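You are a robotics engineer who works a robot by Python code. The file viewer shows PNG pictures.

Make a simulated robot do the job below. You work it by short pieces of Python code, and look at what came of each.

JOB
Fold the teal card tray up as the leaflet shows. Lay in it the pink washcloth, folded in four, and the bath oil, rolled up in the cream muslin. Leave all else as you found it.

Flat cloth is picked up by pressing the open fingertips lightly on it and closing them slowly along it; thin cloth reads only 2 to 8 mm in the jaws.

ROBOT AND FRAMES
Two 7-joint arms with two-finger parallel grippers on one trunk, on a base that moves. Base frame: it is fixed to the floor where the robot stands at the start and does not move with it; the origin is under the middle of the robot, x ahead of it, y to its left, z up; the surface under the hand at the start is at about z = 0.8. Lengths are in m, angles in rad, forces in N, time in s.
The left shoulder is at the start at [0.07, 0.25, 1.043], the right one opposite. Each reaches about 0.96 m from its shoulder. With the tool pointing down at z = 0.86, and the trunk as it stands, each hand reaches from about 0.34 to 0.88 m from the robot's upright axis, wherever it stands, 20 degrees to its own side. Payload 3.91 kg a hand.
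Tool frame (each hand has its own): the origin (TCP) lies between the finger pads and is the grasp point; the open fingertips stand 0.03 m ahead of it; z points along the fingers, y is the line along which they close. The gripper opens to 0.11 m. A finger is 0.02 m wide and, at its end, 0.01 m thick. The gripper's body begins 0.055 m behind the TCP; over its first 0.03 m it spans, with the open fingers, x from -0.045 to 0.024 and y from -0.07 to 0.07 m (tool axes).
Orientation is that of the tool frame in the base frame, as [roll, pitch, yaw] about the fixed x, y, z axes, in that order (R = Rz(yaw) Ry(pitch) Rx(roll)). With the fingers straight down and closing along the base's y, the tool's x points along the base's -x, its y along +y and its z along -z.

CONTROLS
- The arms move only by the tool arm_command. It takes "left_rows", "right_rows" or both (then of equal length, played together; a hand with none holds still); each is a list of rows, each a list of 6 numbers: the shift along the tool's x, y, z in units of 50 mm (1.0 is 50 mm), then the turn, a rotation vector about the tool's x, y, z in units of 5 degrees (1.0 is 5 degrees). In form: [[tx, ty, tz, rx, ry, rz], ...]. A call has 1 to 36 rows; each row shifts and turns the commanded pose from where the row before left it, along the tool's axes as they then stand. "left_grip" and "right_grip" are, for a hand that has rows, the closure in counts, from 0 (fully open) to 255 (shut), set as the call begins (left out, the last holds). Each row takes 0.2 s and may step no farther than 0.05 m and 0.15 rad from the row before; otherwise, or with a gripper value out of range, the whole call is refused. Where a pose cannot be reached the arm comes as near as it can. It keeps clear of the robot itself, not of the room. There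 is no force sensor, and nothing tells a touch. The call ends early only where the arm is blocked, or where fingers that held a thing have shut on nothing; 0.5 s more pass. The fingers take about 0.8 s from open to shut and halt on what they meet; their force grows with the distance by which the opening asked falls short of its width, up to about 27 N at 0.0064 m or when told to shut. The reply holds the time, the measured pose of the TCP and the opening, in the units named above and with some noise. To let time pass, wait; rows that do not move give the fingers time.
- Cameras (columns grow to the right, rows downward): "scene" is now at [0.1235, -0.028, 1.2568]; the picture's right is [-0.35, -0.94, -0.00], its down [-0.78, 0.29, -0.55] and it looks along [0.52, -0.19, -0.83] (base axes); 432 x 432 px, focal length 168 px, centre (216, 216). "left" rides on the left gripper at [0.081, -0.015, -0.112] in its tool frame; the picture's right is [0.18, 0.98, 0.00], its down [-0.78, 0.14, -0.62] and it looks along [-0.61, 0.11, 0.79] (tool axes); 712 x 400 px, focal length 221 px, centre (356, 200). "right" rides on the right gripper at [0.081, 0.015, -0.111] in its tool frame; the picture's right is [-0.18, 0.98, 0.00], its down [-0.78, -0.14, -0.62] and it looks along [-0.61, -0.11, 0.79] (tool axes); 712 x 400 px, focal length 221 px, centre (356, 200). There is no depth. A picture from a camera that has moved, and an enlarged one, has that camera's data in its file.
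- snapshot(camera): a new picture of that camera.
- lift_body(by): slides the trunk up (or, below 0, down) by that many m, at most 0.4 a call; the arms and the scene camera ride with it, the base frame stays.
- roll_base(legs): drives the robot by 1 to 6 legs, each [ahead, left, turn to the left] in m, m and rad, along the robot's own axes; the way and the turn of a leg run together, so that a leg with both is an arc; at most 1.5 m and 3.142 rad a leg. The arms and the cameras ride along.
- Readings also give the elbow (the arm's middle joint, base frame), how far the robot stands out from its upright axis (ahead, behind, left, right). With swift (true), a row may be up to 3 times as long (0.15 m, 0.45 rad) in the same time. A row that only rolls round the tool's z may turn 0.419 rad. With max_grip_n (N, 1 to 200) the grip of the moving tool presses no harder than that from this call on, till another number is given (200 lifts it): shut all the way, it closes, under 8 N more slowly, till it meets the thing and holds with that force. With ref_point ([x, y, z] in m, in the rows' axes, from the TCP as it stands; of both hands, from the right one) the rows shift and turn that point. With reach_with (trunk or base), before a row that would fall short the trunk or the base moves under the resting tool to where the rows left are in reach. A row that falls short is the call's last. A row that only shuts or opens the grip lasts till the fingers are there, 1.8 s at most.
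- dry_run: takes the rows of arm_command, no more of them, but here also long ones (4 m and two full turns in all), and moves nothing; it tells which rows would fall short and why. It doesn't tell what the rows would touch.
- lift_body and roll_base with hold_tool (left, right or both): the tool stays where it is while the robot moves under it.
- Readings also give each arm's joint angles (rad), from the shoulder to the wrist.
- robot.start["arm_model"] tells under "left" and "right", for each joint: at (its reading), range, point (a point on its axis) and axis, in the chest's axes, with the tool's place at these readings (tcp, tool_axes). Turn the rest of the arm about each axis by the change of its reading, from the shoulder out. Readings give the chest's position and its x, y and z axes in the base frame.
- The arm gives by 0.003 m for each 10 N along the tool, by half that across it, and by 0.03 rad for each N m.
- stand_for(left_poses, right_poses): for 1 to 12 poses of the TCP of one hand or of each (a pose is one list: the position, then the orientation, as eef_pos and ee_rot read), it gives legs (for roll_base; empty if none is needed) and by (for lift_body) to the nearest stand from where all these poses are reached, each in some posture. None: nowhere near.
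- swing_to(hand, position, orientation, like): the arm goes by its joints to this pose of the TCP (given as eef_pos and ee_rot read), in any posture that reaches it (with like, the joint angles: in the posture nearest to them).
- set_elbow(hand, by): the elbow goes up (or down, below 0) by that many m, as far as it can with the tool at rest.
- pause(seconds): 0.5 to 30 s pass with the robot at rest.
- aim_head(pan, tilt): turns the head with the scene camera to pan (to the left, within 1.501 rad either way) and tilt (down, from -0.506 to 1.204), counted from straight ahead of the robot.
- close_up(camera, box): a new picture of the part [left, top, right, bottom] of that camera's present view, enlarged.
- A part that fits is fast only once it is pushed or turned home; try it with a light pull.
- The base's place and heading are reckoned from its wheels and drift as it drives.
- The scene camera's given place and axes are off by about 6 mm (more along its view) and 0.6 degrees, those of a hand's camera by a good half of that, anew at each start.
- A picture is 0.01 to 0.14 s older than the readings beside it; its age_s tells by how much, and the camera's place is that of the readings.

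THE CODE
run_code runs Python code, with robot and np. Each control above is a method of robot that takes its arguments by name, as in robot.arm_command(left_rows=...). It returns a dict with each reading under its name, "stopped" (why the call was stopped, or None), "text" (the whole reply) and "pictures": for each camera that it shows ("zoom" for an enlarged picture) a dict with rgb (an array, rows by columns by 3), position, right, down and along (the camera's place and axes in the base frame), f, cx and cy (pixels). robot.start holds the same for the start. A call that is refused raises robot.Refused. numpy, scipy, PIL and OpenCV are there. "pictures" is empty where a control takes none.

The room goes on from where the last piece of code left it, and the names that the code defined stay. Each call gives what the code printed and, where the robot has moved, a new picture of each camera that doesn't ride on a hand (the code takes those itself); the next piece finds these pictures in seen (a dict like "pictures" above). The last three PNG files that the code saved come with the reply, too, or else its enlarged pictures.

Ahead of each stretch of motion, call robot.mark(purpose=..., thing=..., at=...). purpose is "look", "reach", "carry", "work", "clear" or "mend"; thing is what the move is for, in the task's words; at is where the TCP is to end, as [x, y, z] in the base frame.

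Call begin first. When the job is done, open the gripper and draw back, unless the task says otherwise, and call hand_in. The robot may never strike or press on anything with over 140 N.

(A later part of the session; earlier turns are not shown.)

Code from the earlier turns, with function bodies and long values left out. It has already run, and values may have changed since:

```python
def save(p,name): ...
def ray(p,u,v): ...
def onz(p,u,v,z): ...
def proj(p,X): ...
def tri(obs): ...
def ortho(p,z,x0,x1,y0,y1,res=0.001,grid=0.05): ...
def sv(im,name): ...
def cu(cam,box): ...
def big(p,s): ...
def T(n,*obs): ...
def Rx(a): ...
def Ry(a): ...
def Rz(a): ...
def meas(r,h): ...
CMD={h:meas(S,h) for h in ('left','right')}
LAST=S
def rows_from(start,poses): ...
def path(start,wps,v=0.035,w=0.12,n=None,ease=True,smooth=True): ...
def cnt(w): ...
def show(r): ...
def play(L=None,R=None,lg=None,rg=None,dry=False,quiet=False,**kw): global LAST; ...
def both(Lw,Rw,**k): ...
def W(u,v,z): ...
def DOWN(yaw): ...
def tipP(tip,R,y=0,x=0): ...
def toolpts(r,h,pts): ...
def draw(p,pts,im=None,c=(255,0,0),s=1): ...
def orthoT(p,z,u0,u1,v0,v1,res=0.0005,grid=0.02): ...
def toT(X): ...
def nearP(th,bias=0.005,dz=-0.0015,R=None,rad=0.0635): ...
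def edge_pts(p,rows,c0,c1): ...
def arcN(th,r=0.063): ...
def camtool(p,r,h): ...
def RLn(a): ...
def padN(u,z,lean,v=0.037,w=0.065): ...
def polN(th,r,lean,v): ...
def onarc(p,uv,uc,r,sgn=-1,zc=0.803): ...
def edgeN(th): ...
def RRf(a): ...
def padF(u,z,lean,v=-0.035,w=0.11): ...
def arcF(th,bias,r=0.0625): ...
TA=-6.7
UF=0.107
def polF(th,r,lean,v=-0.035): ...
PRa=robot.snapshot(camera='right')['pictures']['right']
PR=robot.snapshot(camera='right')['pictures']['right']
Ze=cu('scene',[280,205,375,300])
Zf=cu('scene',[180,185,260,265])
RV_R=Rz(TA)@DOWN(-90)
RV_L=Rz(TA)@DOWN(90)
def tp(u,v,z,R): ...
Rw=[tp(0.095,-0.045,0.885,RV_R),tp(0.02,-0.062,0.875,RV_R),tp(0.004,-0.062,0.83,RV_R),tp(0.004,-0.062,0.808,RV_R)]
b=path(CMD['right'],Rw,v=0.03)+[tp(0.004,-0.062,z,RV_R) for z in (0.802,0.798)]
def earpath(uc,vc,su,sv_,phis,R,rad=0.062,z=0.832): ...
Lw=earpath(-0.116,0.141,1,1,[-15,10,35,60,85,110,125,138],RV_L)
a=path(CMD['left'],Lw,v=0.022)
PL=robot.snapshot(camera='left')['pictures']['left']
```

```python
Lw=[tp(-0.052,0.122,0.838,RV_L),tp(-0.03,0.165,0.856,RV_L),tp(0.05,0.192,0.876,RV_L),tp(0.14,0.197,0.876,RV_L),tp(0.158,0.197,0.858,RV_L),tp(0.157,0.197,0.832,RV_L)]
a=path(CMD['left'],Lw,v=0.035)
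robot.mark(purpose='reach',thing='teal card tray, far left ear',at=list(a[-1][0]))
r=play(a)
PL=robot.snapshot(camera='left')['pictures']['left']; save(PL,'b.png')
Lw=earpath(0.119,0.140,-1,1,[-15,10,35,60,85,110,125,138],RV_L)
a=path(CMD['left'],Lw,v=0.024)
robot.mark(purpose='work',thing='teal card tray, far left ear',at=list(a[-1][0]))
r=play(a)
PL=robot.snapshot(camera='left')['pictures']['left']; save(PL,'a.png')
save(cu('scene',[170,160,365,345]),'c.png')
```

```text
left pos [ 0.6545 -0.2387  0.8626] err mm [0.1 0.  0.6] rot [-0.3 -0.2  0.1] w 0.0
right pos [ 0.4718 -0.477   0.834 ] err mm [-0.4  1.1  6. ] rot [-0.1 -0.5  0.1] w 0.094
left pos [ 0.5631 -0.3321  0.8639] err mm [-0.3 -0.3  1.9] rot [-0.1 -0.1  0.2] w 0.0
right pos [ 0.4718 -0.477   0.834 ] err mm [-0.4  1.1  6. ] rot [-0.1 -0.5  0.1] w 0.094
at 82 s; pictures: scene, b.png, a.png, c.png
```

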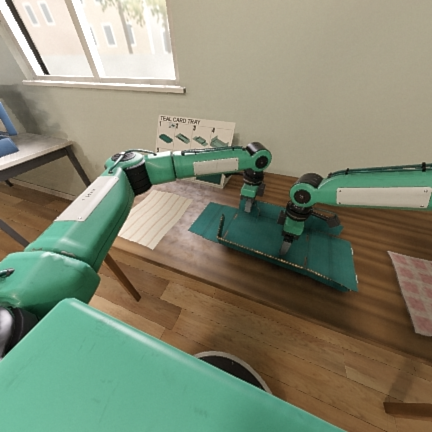

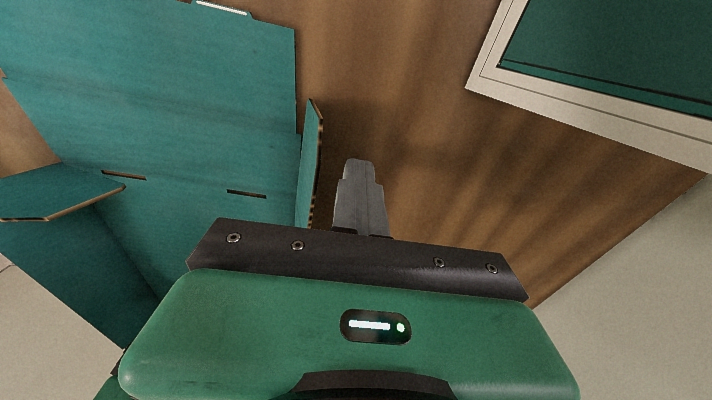

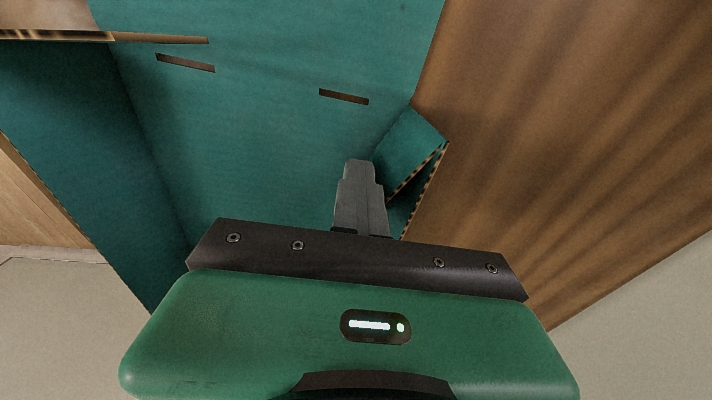

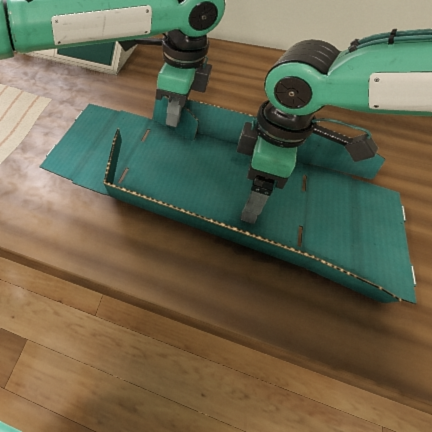

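```python
Lw=[tp(0.062,0.115,0.848,RV_L),tp(0.048,0.128,0.872,RV_L),tp(0.03,0.115,0.895,RV_L)]
robot.mark(purpose='reach',thing='teal card tray, floor',at=list(tp(0.002,0.062,0.796,RV_L)[0]))
r=play(path(CMD['left'],Lw,v=0.03),quiet=True)
a=path(CMD['left'],[tp(0.008,0.07,0.885,RV_L),tp(0.002,0.062,0.85,RV_L),tp(0.002,0.062,0.808,RV_L)],v=0.025)+[tp(0.002,0.062,z,RV_L) for z in (0.801,0.7955)]
r=play(a,lg=0.095)
robot.mark(purpose='reach',thing='teal card tray, near right ear',at=list(tp(-0.15,-0.197,0.832,RV_R)[0]))
b=path(CMD['right'],[tp(0.002,-0.066,0.84,RV_R),tp(-0.02,-0.09,0.88,RV_R)],v=0.035)
r=play(None,b,quiet=True)
b=path(CMD['right'],[tp(-0.12,-0.175,0.884,RV_R),tp(-0.149,-0.195,0.868,RV_R),tp(-0.15,-0.197,0.832,RV_R)],v=0.03)
r=play(None,b,rg=0.0)
PR=robot.snapshot(camera='right')['pictures']['right']; save(PR,'a.png')
save(cu('scene',[170,160,365,345]),'c.png')
```

```text
left pos [ 0.4838 -0.3553  0.8337] err mm [-0.9 -0.6  8.2] rot [-0.1  0.   0.1] w 0.0945
right pos [ 0.4718 -0.477   0.834 ] err mm [-0.4  1.1  6. ] rot [ 0.  -0.6  0.1] w 0.094
left pos [ 0.4838 -0.3553  0.8336] err mm [-0.9 -0.6  8.1] rot [0.  0.  0.1] w 0.0945
right pos [ 0.3023 -0.5933  0.8627] err mm [-1.2  0.9  0.7] rot [ 0.2 -0.1  0.2] w 0.0
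at 90 s; pictures: scene, a.png, c.png
```

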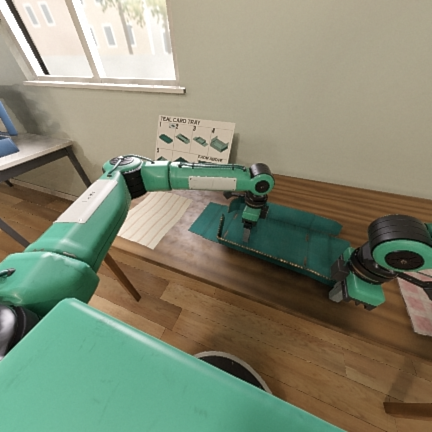

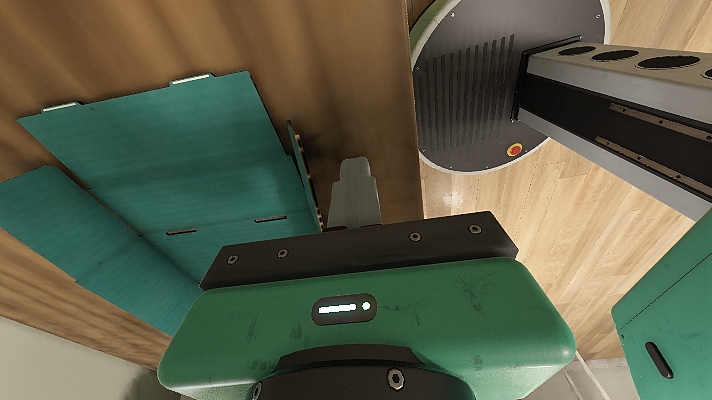

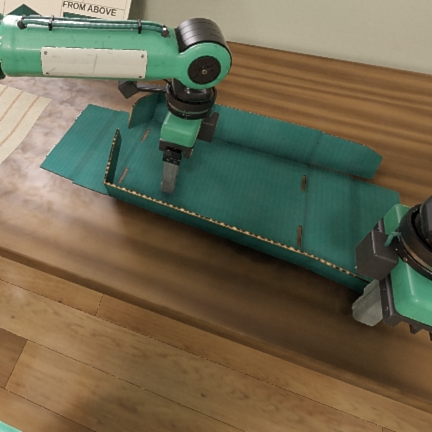

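```python
for n,uv in dict(slotN=(270,219),slotF=(181,231.5),cornN=(248,70),cornF=(16,120),tabN=(192,77),tabF=(61,105)).items(): print(n,toT(onz(PR,*uv,0.804)).round(4))
Rw=earpath(-0.112,-0.139,1,-1,[-15,10,35,60,85,110,125,139],RV_R)
b=path(CMD['right'],Rw,v=0.024)
robot.mark(purpose='work',thing='teal card tray, near right ear',at=list(b[-1][0]))
r=play(None,b)
PR=robot.snapshot(camera='right')['pictures']['right']; save(PR,'b.png')
Rw=[tp(-0.048,-0.120,0.838,RV_R),tp(-0.026,-0.163,0.856,RV_R),tp(0.054,-0.19,0.876,RV_R),tp(0.144,-0.195,0.876,RV_R),tp(0.161,-0.195,0.858,RV_R),tp(0.160,-0.195,0.834,RV_R)]
b=path(CMD['right'],Rw,v=0.035)
robot.mark(purpose='reach',thing='teal card tray, far right ear',at=list(b[-1][0]))
r=play(None,b)
Rw=earpath(0.122,-0.139,-1,-1,[-15,10,35,60,85,110,125,140],RV_R)
b=path(CMD['right'],Rw,v=0.024)
robot.mark(purpose='work',thing='teal card tray, far right ear',at=list(b[-1][0]))
r=play(None,b)
PR=robot.snapshot(camera='right')['pictures']['right']; save(PR,'a.png')
save(cu('scene',[170,160,365,345]),'c.png')
```

```text
slotN [-0.0477 -0.1348  0.804 ]
slotF [ 0.0578 -0.1344  0.804 ]
cornN [-0.0899 -0.267   0.804 ]
cornF [ 0.1017 -0.2673  0.804 ]
tabN [-0.05   -0.2699  0.804 ]
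tabF [ 0.0567 -0.2704  0.804 ]
left pos [ 0.4839 -0.3553  0.8336] err mm [-0.8 -0.6  8.1] rot [-0.1  0.   0.1] w 0.0945
right pos [ 0.3924 -0.4981  0.8632] err mm [-1.5  1.2  1.2] rot [-0.  -0.   0.1] w 0.0
left pos [ 0.4839 -0.3553  0.8336] err mm [-0.8 -0.6  8.1] rot [-0.1  0.   0.1] w 0.0945
right pos [ 0.6107 -0.6274  0.8655] err mm [-0.9  1.   1.5] rot [0.  0.1 0.1] w 0.0
left pos [ 0.4839 -0.3553  0.8336] err mm [-0.8 -0.6  8.1] rot [-0.1  0.   0.1] w 0.0945
right pos [ 0.5457 -0.5149  0.8638] err mm [-0.7  1.6  1.8] rot [ 0.1 -0.   0.1] w 0.0
at 97 s; pictures: scene, b.png, a.png, c.png
```

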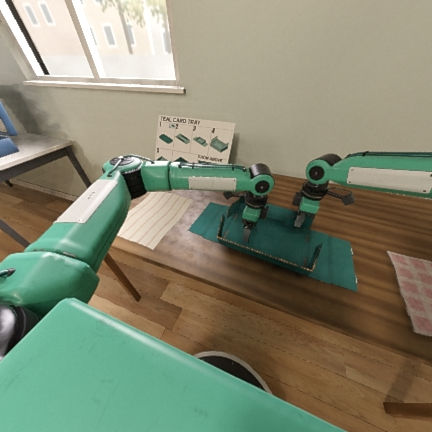

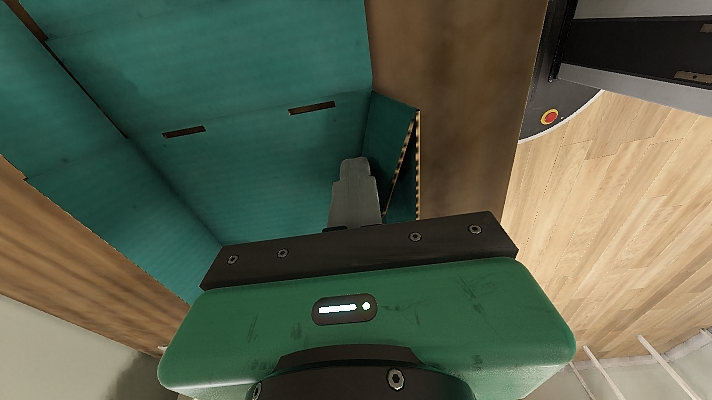

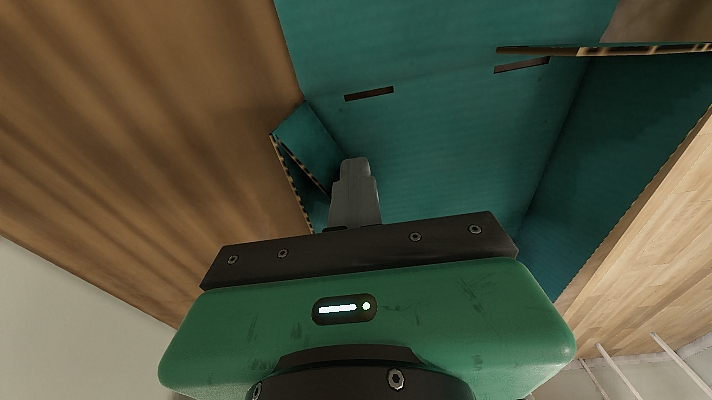

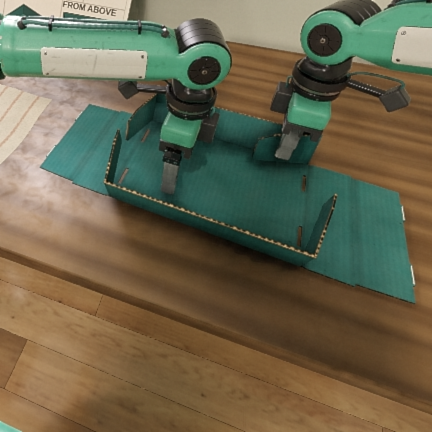

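```python
ZH=0.8025
END={'right':dict(sg=1,VC=-0.1435,u=0.005),'left':dict(sg=-1,VC=0.1435,u=0.002)}
def REnd(h,g): return Rz(TA)@Rx(END[h]['sg']*g)@DOWN(180)
def padE(h,s,z,g,w,off=0.0,u=None):
    # outer finger's pad tip (off: shift along the closing axis, inward) at (s,z) from the end crease
    E=END[h]; return tipP(W(E['u'] if u is None else u,E['VC']+E['sg']*s,ZH+z),REnd(h,g),y=E['sg']*(-w/2+off))
def sz(h,X): 
    E=END[h]; t=toT(X); return np.array([E['sg']*(t[1]-E['VC']),t[2]-ZH,t[0]])
Rw=[tp(0.062,-0.113,0.845,RV_R),tp(0.04,-0.155,0.868,Rz(TA)@DOWN(-105)),tp(0.02,-0.205,0.88,Rz(TA)@DOWN(-135))]
robot.mark(purpose='reach',thing='teal card tray, right end wall',at=list(padE('right',-0.136,0.006,4.6,0.07)[0]))
b=path(CMD['right'],Rw,v=0.035,w=0.14,ease=False)
b2=path(b[-1],[padE('right',-0.134,0.05,4.6,0.07),padE('right',-0.136,0.007,4.6,0.07)],v=0.025,w=0.14)
play(None,b+b2,dry=True)
r=play(None,b,quiet=True)
r=play(None,b2,rg=0.07)
PR=robot.snapshot(camera='right')['pictures']['right']; save(PR,'a.png')
FR=cu('right',[240,110,480,245]); sv(big(FR,1.5),'b.png')
for uv in edge_pts(FR,[20,100,200,280],60,400): print(np.round(uv,1),sz('right',onz(FR,*uv,0.804)).round(4))
save(cu('scene',[170,160,375,365]),'c.png')
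```

```text
16 rows: every row is in reach
left pos [ 0.4839 -0.3554  0.8336] err mm [-0.8 -0.7  8.1] rot [0.  0.  0.1] w 0.0945
right pos [ 0.4507 -0.6615  0.8439] err mm [-0.9  0.5  1.7] rot [-0.1  0.  -0. ] w 0.0695
[175.1  20.5] [-0.1313  0.0015 -0.0371]
[213.4 100.5] [-0.1286  0.0015 -0.0171]
[245.1 200.5] [-0.1288  0.0015  0.012 ]
[270.1 280.5] [-0.129   0.0015  0.0404]
at 101 s; pictures: scene, a.png, b.png, c.png
```

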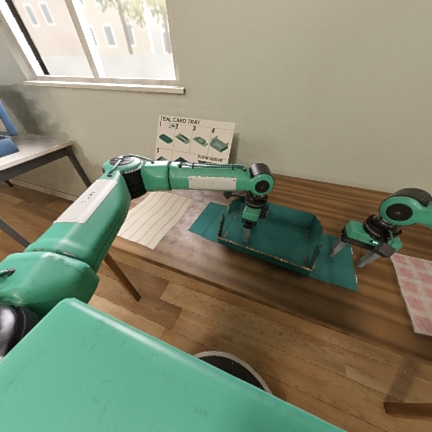

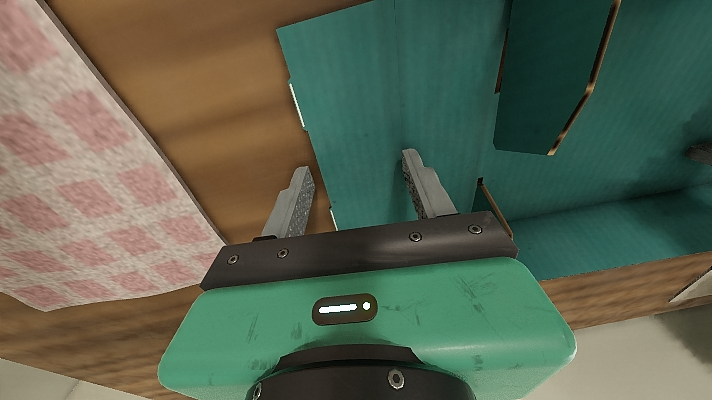

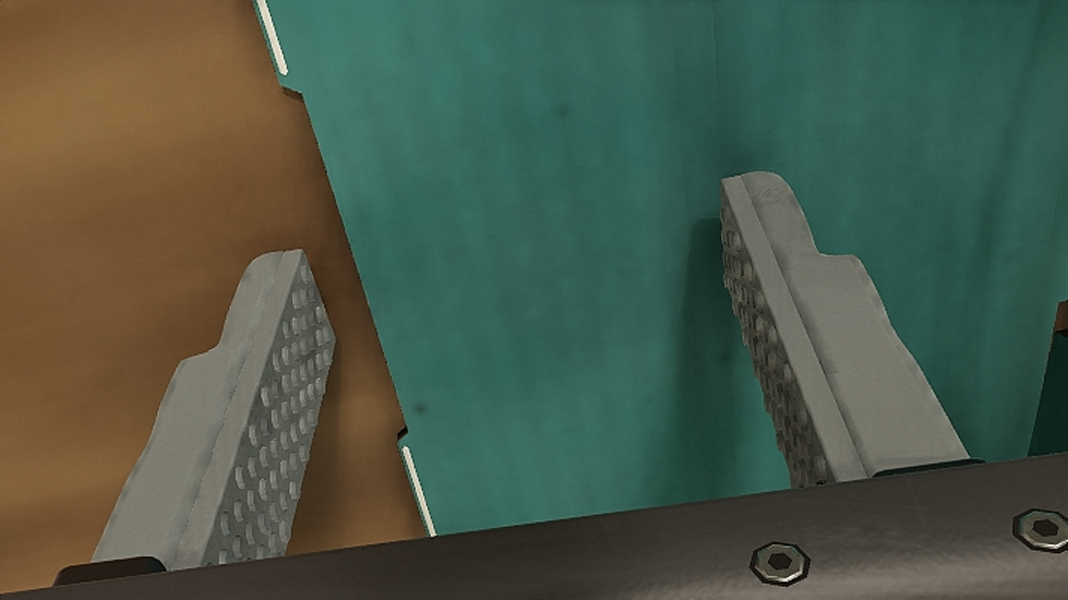

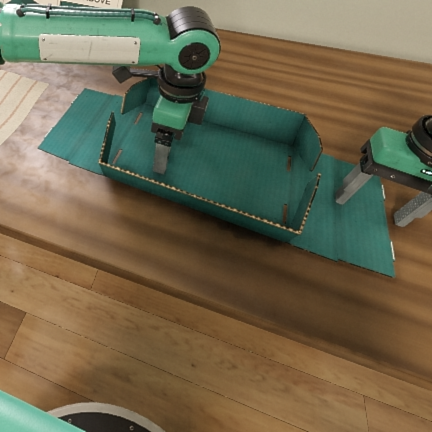

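```python
b=path(CMD['right'],[padE('right',-0.133,-0.0045,4.6,0.07)],n=3)
robot.mark(purpose='work',thing='teal card tray, right end wall',at=list(b[-1][0]))
r=play(None,b)
r=play(None,[CMD['right']]*2,rg=0.046,max_grip_n=5.5)
w=r['right_width']
print([sz('right',x).round(4) for x in toolpts(r,'right',[[0,-w/2,0.03],[0,w/2,0.03]])])
FR=cu('right',[240,110,480,245]); sv(big(FR,1.5),'b.png')
for uv in edge_pts(FR,[100,280],60,400): print(np.round(uv,1),sz('right',onz(FR,*uv,0.804)).round(4))
```

```text
left pos [ 0.4839 -0.3554  0.8336] err mm [-0.8 -0.7  8.1] rot [0.  0.  0.1] w 0.0945
right pos [ 0.4514 -0.6583  0.8345] err mm [-0.6  0.7  3.8] rot [-0.3 -0.1  0. ] w 0.0698
left pos [ 0.4839 -0.3554  0.8336] err mm [-0.8 -0.7  8.1] rot [ 0.1 -0.   0.1] w 0.0945
right pos [ 0.451  -0.6611  0.8337] err mm [-1.  -2.1  3. ] rot [-0.9  0.1 -0.1] w 0.056
[array([-0.1287, -0.0005,  0.0042]), array([-0.0728,  0.0031,  0.0043])]
[207.4 100.5] [-0.1281  0.0015 -0.0208]
[265.8 280.5] [-0.1284  0.0015  0.033 ]
at 107 s; pictures: scene, b.png
```

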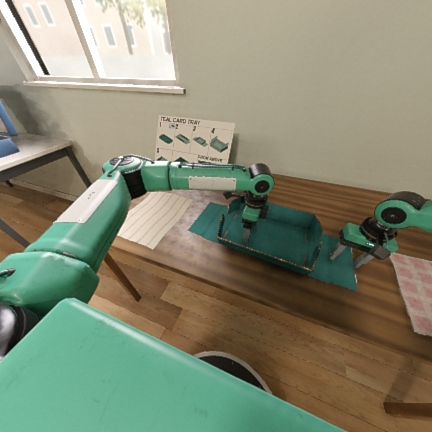

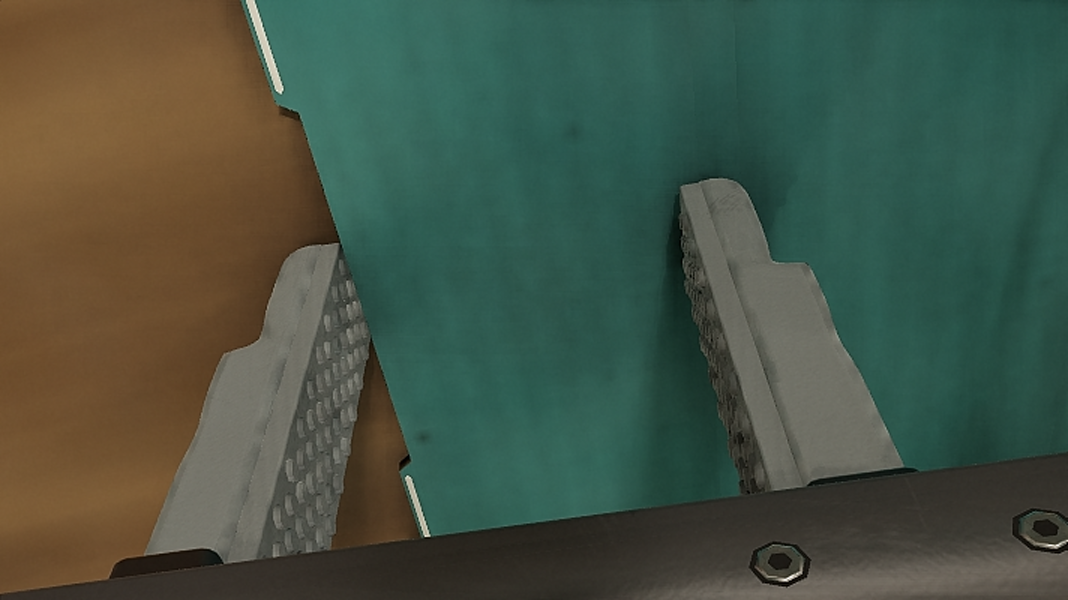

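```python
def edgeE(t,H1):
    t=np.radians(t); return np.array([H1-0.009*np.cos(t/2)-0.0585*np.cos(t),0.009*np.sin(t/2)+0.0585*np.sin(t)-0.0005])
def liftrows(h,H1,base,wt=0.046,g=4.6):
    out=[]
    for t in (1,6,13,21,30,39,48,56,62,66):
        d=np.interp(t,[0,15,30,45,65],[0.008,0.008,0.006,0.0045,0.0035]); a=np.radians(t)
        q=edgeE(t,H1)+d*np.array([np.cos(a),-np.sin(a)])-base
        out.append(padE(h,q[0],q[1],g,wt))
    return out
print(sz('right',CMD['right'][0]+CMD['right'][1]@[0,-0.023,0.03]))
b=liftrows('right',-0.0612,np.array([0.0005,0.0015]))
print([sz('right',x[0]+x[1]@[0,-0.023,0.03]).round(4) for x in b])
robot.mark(purpose='work',thing='teal card tray, right end wall',at=list(b[-1][0]))
r=play(None,b)
PR=robot.snapshot(camera='right')['pictures']['right']; save(PR,'a.png')
save(cu('scene',[280,200,375,295]),'c.png')
```

```text
[-0.12103865 -0.00353761  0.005     ]
[array([-0.1212, -0.001 ,  0.005 ]), array([-0.1209,  0.0037,  0.005 ]), array([-0.1198,  0.0104,  0.005 ]), array([-0.1184,  0.018 ,  0.005 ]), array([-0.1159,  0.0266,  0.005 ]), array([-0.1117,  0.0346,  0.005 ]), array([-0.1062,  0.0419,  0.005 ]), array([-0.1002,  0.0474,  0.005 ]), array([-0.0952,  0.0511,  0.005 ]), array([-0.0916,  0.0531,  0.005 ])]
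left pos [ 0.484  -0.3554  0.8336] err mm [-0.7 -0.7  8.1] rot [ 0.1 -0.   0.1] w 0.0945
right pos [ 0.4544 -0.6321  0.8916] err mm [-1.  -2.3  4.2] rot [-0.6 -0.  -0.2] w 0.0483
at 110 s; pictures: scene, a.png, c.png
```

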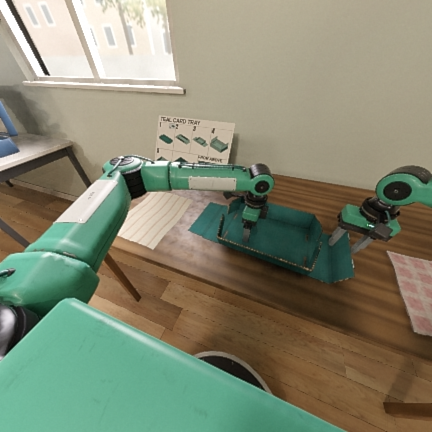

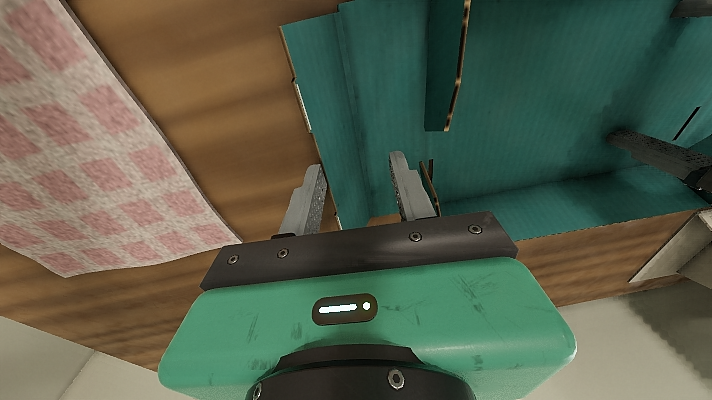

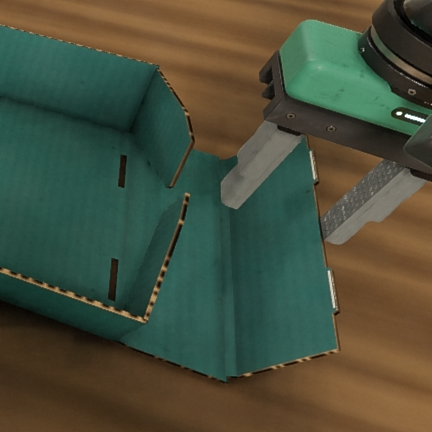

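```python
c=camtool(PR,LAST,'right')
def onx(c,u,v,x):
    o,d=ray(c,u,v); return o+d*(x-o[0])/d[0]
for uv in [(224,246),(489,211),(517,250),(200,287),(203,293),(515,258),(160,368),(576,345)]: print(uv,onx(c,*uv,0.026).round(3))
robot.mark(purpose='reach',thing='teal card tray, right end wall',at=list(padE('right',-0.142,0.012,44,0.0)[0]))
b=path(CMD['right'],[padE('right',-0.108,0.056,8,0.046),padE('right',-0.135,0.052,18,0.046)],v=0.02,ease=False)
r=play(None,b,quiet=True)
b=path(CMD['right'],[padE('right',-0.142,0.045,32,0.0),padE('right',-0.146,0.016,44,0.0)],v=0.02)
play(None,b,dry=True)
r=play(None,b,rg=0.0,max_grip_n=200)
PR=robot.snapshot(camera='right')['pictures']['right']; save(PR,'a.png')
Ze=cu('scene',[290,210,390,310]); sv(big(Ze,2),'c.png')
```

```text
(224, 246) [ 0.026 -0.045 -0.059]
(489, 211) [ 0.026  0.049 -0.058]
(517, 250) [ 0.026  0.049 -0.074]
(200, 287) [ 0.026 -0.045 -0.075]
(203, 293) [ 0.026 -0.043 -0.077]
(515, 258) [ 0.026  0.047 -0.076]
(160, 368) [ 0.026 -0.043 -0.096]
(576, 345) [ 0.026  0.047 -0.097]
6 rows: every row is in reach
left pos [ 0.484  -0.3554  0.8336] err mm [-0.7 -0.7  8.1] rot [-0.  -0.   0.1] w 0.0945
right pos [ 0.4427 -0.7234  0.8413] err mm [-1.6  1.5  1.2] rot [-0.  0.  0.] w 0.0
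at 114 s; pictures: scene, a.png, c.png
```

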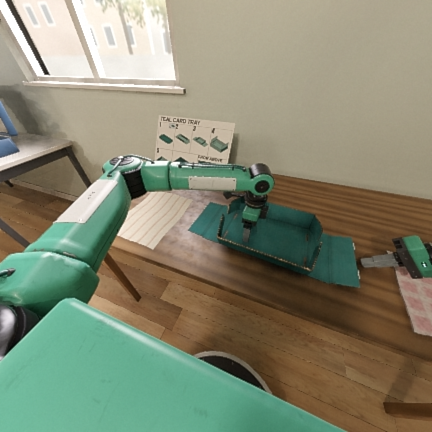

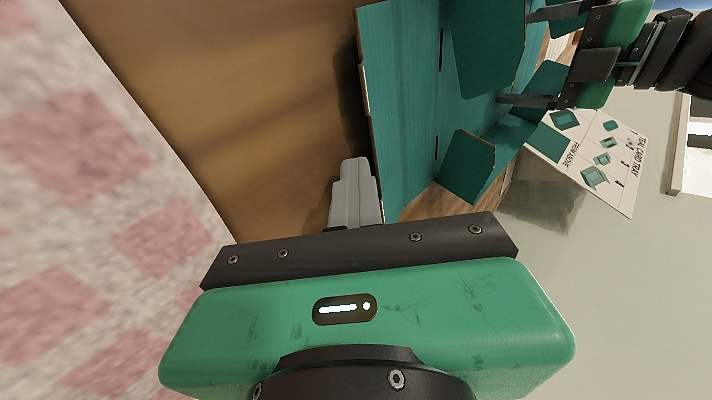

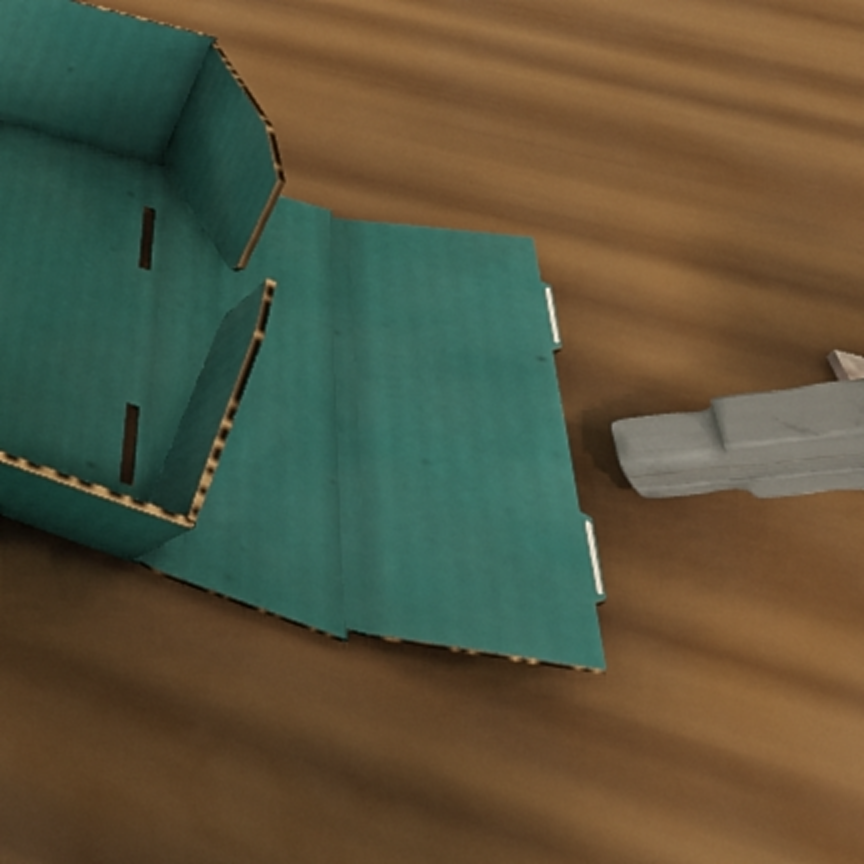

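```python
X=T('corner',(Ze,605/2,667/2),(PR,358,7)); print(sz('right',X))
X=T('tab in',(Ze,584/2,513/2),(PR,371,116)); print(sz('right',X))
def onarcE(h,p,uv,sc,r):
    o,d=ray(p,*uv); o2=sz(h,o); d2=sz(h,o+d)-o2
    oo=o2[:2]-[sc,0]; A=d2[:2]@d2[:2];B=2*oo@d2[:2];C=oo@oo-r*r; D=B*B-4*A*C
    if D<0: return None
    return [(o2+d2*t).round(4) for t in ((-B-np.sqrt(D))/(2*A),(-B+np.sqrt(D))/(2*A))]
for uv in [(358,7),(371,116),(376,155)]: print(onarcE('right',PR,uv,-0.0655,0.063))
for uv in [(605/2,667/2),(534/2,237/2),(584/2,513/2)]: print(onarcE('right',Ze,uv,-0.0655-0.003,0.063))
FR=cu('right',[310,125,430,215]); sv(big(FR,2),'b.png')
c=camtool(FR,LAST,'right')
```

```text
corner [ 0.3556 -0.6749  0.825 ] [array([-2.6, -7.1]), array([-5.7, -7.7])]
[-0.1275574   0.02248655 -0.08882603]
tab in [ 0.411  -0.6832  0.8266] [array([-0.1, -4.1]), array([-2.8, -3.2])]
[-0.12930079  0.0241127  -0.03284168]
[array([-0.1243,  0.0225, -0.0855]), array([-0.043 , -0.0589, -0.0915])]
[array([-0.1247,  0.0216, -0.0289]), array([-0.0447, -0.0595,  0.0071])]
[array([-0.1248,  0.0213,  0.0006]), array([-0.0452, -0.0596,  0.0584])]
[array([-0.1212,  0.0346, -0.1026]), array([-0.1238,  0.0302, -0.0992])]
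None
None
at 114 s; pictures: b.png
```

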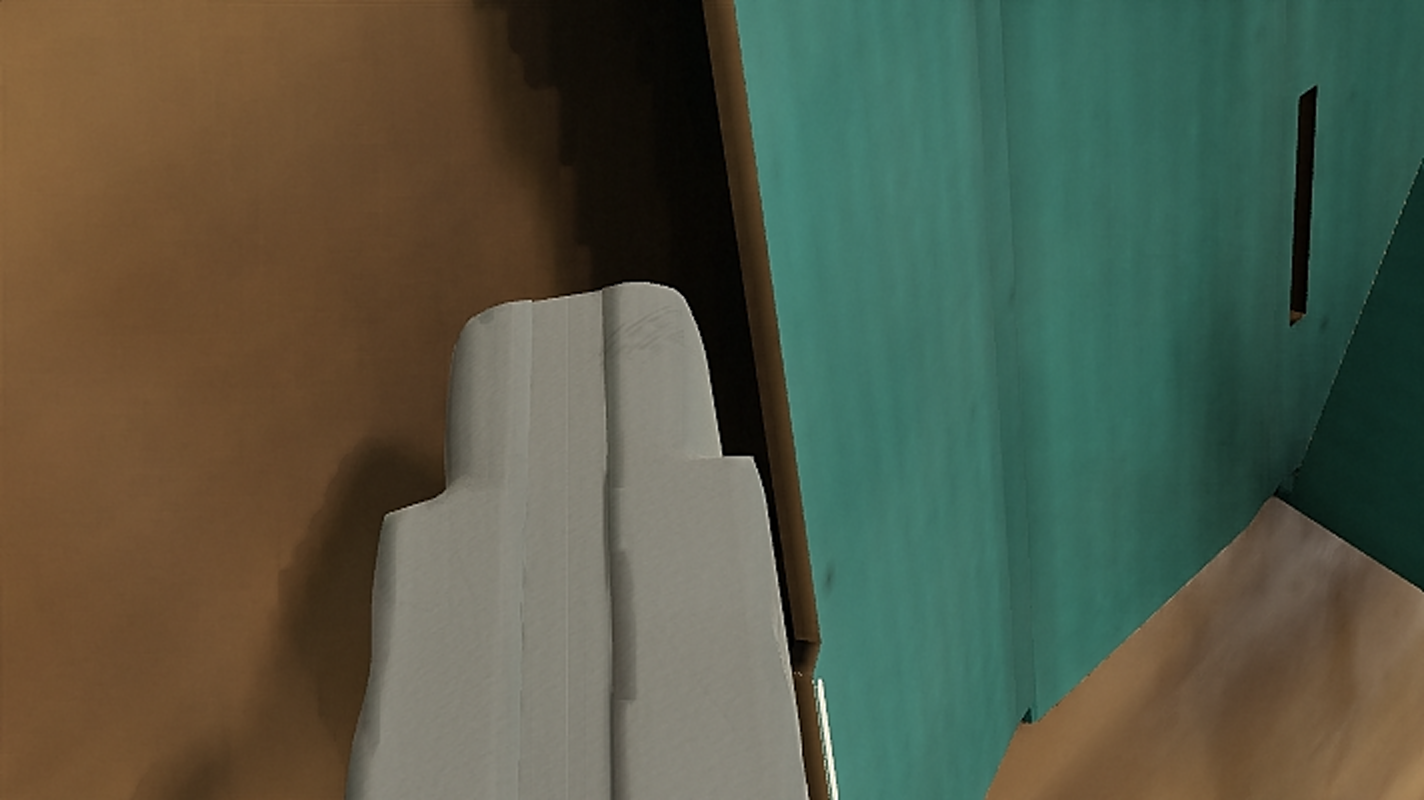

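```python
def scoop(h,ds=0.0,dz=0.0):
    P1=[(-0.138,0.005,48),(-0.128,0.005,50)]
    P2=[(-0.122,0.016,50),(-0.112,0.034,50),(-0.096,0.049,52),(-0.076,0.053,55),(-0.057,0.048,58),(-0.034,0.040,60),(-0.0145,0.045,62)]
    a=path(CMD[h],[padE(h,s+ds,z+dz,g,0.0) for s,z,g in P1],v=0.008,ease=False)
    return a+path(a[-1],[padE(h,s+ds,z+dz,g,0.0) for s,z,g in P2],v=0.013)
b=scoop('right')
play(None,b,dry=True)
robot.mark(purpose='work',thing='teal card tray, right end wall',at=list(b[-1][0]))
r=play(None,b)
PR=robot.snapshot(camera='right')['pictures']['right']; save(PR,'a.png')
Ze=cu('scene',[270,195,370,295]); sv(big(Ze,2),'c.png')
```

```text
15 rows: every row is in reach
left pos [ 0.484  -0.3554  0.8336] err mm [-0.7 -0.7  8.1] rot [ 0.1 -0.   0.1] w 0.0945
right pos [ 0.4573 -0.5999  0.8633] err mm [-1.6 -0.   1.7] rot [-0.1  0.   0.2] w 0.0
at 117 s; pictures: scene, a.png, c.png
```

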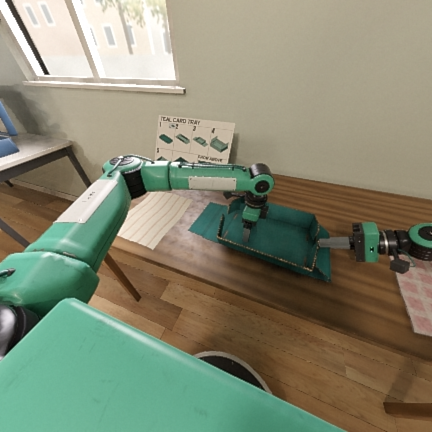

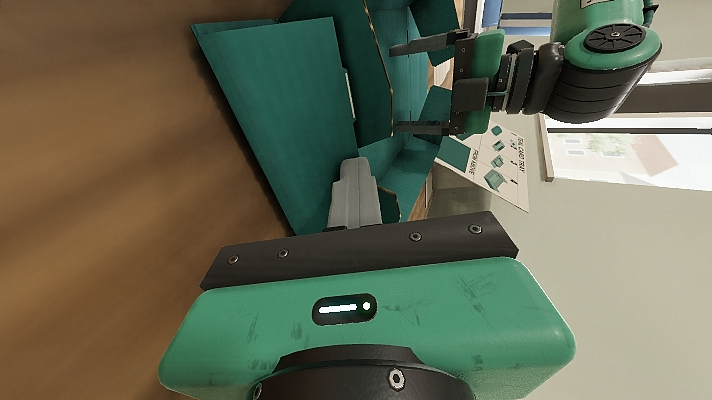

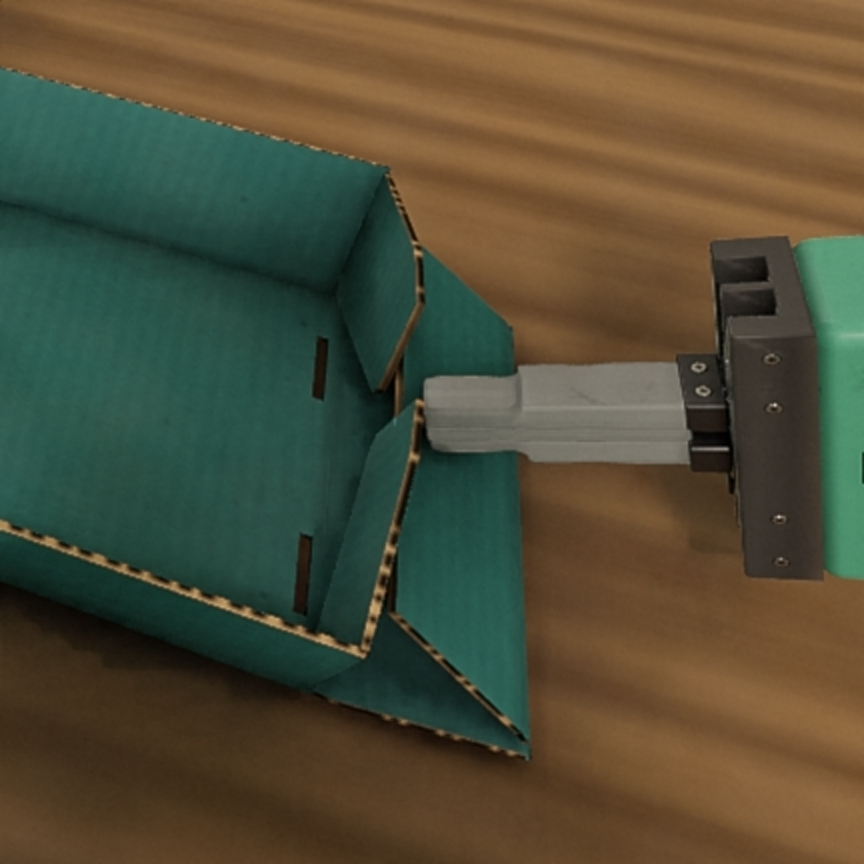

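```python
b=path(CMD['right'],[padE('right',s,z,g,0.0) for s,z,g in [(-0.04,0.052,55),(-0.075,0.058,45),(-0.104,0.064,34),(-0.104,0.076,28)]],v=0.022,w=0.12)
robot.mark(purpose='mend',thing='teal card tray, right end wall',at=list(b[-1][0]))
r=play(None,b)
PR=robot.snapshot(camera='right')['pictures']['right']; save(PR,'a.png')
Ze=cu('scene',[270,195,370,295]); sv(big(Ze,2),'c.png')
```

```text
left pos [ 0.484  -0.3554  0.8336] err mm [-0.7 -0.7  8.1] rot [-0.  -0.   0.1] w 0.0945
right pos [ 0.4485 -0.6754  0.9065] err mm [-1.4  1.1  1.5] rot [-0.3 -0.3 -0.2] w 0.0
at 119 s; pictures: scene, a.png, c.png
```

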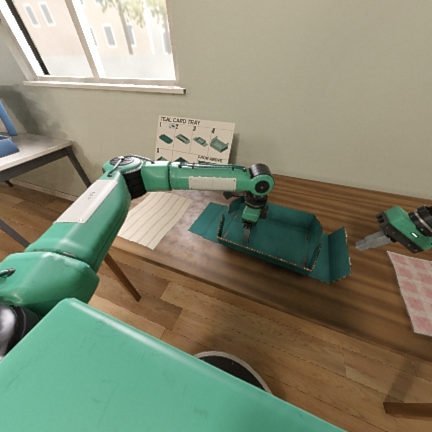

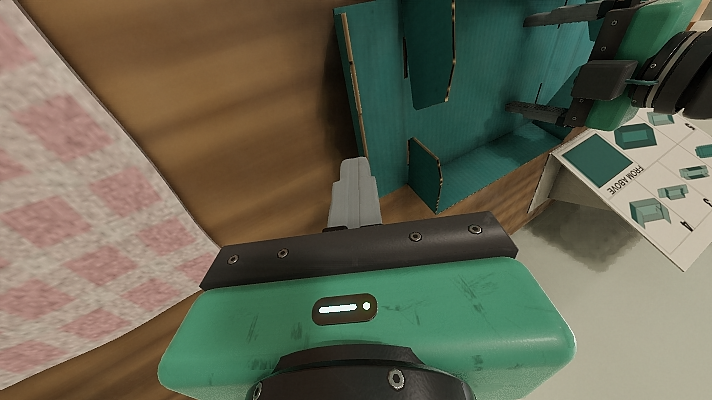

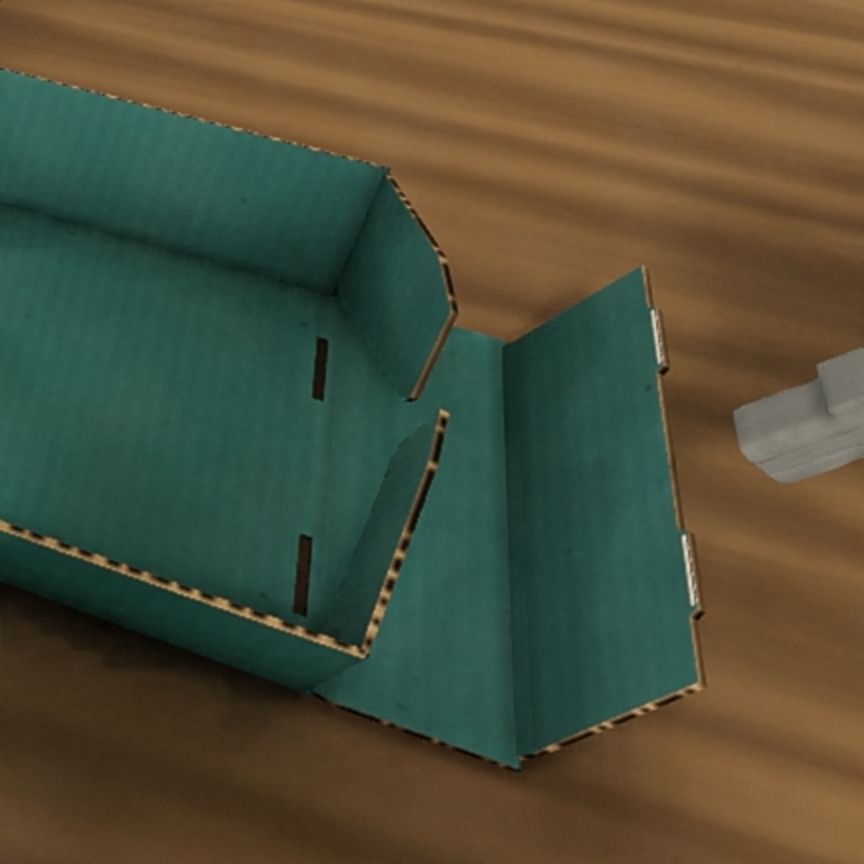

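```python
FR=cu('right',[300,0,480,220]); sv(big(FR,2),'b.png')
for uv in [(344,12),(362,120),(368,155)]: print(onarcE('right',PR,uv,-0.066,0.0625))
X=T('corner',(Ze,703/2,686/2),(PR,344,12)); print(sz('right',X))
print('H1 near corner',sz('right',onz(PR,334,10,0.8025)))
for n,uv in dict(H1near=(519/2,765/2),H1far=(503/2,343/2),slotN=(304/2,575/2),slotF=(320/2,369/2),base=(318/2,690/2)).items(): print(n,sz('right',onz(Ze,*uv,0.800)).round(4))
print(sz('right',onz(PR,406,60,0.804)))
```

```text
[array([-0.0829,  0.0602, -0.0853]), array([-0.0291, -0.0505, -0.0905])]
[array([-0.0827,  0.0602, -0.0225]), array([-0.0288, -0.0502,  0.0185])]
[array([-0.0824,  0.0603,  0.0069]), array([-0.0284, -0.0499,  0.0693])]
corner [ 0.3607 -0.6348  0.8644] [array([-4.9, -7.6]), array([-6.7, -6.6])]
[-0.0871561   0.06187209 -0.08853522]
H1 near corner [-0.06200916  0.         -0.09052202]
H1near [-0.0661 -0.0025 -0.0976]
H1far [-0.0661 -0.0025  0.1058]
slotN [ 0.0042 -0.0025 -0.0503]
slotF [ 0.0044 -0.0025  0.0579]
base [-0.0032 -0.0025 -0.097 ]
[ 0.00480255  0.0015     -0.04240335]
at 119 s; pictures: b.png
```

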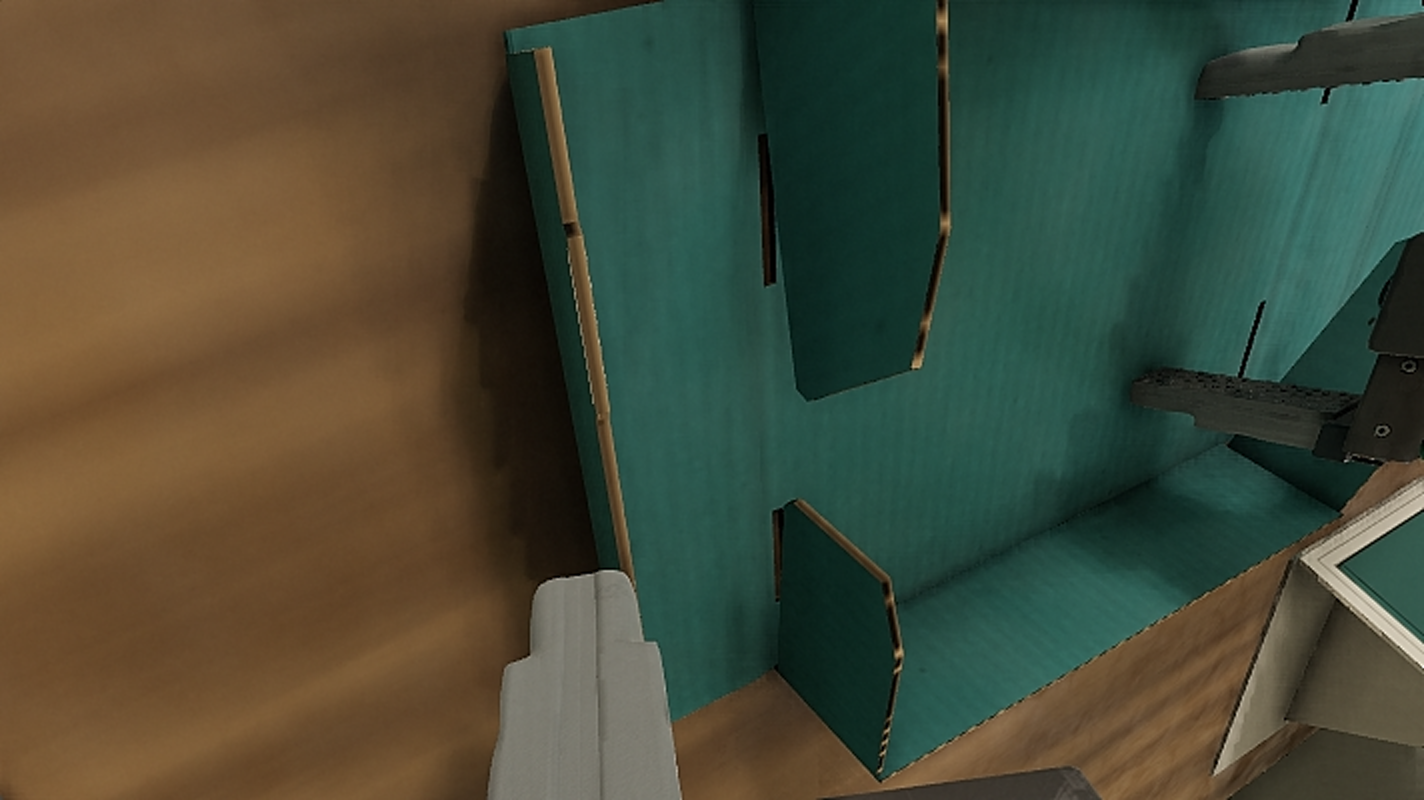

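```python
END['right']['VC']=-0.1455
def chain(beta,tau,rho):
    b=np.radians(beta);t=np.radians(tau)
    d=lambda a:np.array([-np.cos(a),np.sin(a)])
    return 0.062*d(b)+0.009*d(b+t/2)+rho*d(b+t)
BASE={'right':np.array([0.001,0.0015]),'left':np.array([0.0,0.001])}
def pinchP(h,beta,tau,rho):
    q=chain(beta,tau,rho)-BASE[h]; return padE(h,q[0],q[1],90-beta-tau,0.0)
print(chain(0,77,0.0585),chain(0,77,0.027))
b=path(CMD['right'],[pinchP('right',0,77,0.070),pinchP('right',0,77,0.027)],v=0.016,w=0.09)
robot.mark(purpose='reach',thing='teal card tray, right end wall',at=list(b[-1][0]))
r=play(None,b,rg=0.036)
r=play(None,[CMD['right']],rg=0.0,max_grip_n=9)
FR=cu('right',[240,110,480,245]); sv(big(FR,1.5),'b.png')
```

```text
[-0.08220311  0.06260328] [-0.07511715  0.03191062]
left pos [ 0.484  -0.3554  0.8336] err mm [-0.7 -0.7  8.1] rot [-0.  -0.   0.1] w 0.0945
right pos [ 0.4523 -0.6417  0.8631] err mm [-1.5  1.8  1. ] rot [ 0.1 -0.3  0.2] w 0.036
left pos [ 0.4843 -0.3555  0.8336] err mm [-0.4 -0.8  8.1] rot [-0.1 -0.   0.1] w 0.0943
right pos [ 0.4525 -0.6404  0.8641] err mm [-1.3  3.1  2. ] rot [ 0.5 -0.2  0. ] w 0.0037
at 124 s; pictures: scene, b.png
```

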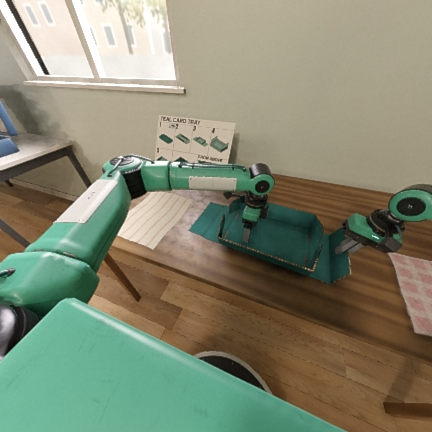

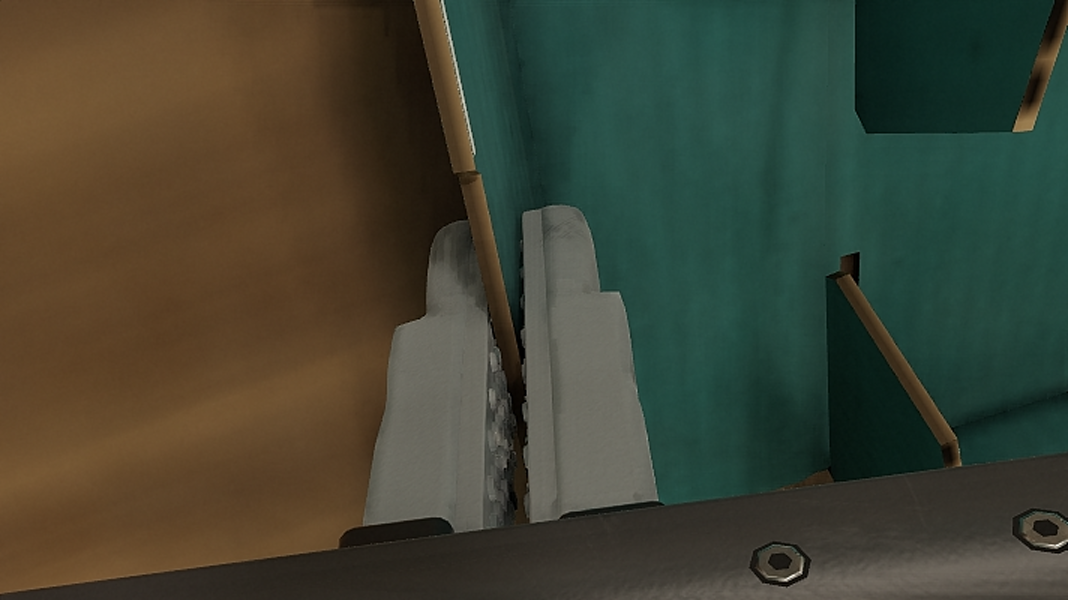

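```python
b=path(CMD['right'],[pinchP('right',be,ta,0.027) for be,ta in [(12,72),(25,66),(38,59),(50,52),(63,44)]],v=0.013,w=0.08)
robot.mark(purpose='work',thing='teal card tray, right end wall',at=list(b[-1][0]))
r=play(None,b)
PR=robot.snapshot(camera='right')['pictures']['right']; save(PR,'a.png')
Ze=cu('scene',[260,175,380,295]); sv(big(Ze,2),'c.png')
```

```text
left pos [ 0.4846 -0.3566  0.8336] err mm [-0.1 -1.9  8.1] rot [-0.2 -0.   0.1] w 0.0945
right pos [ 0.4609 -0.5728  0.9211] err mm [-1.   1.5  1.4] rot [-0.  -0.1 -0.2] w 0.0027
at 126 s; pictures: scene, a.png, c.png
```

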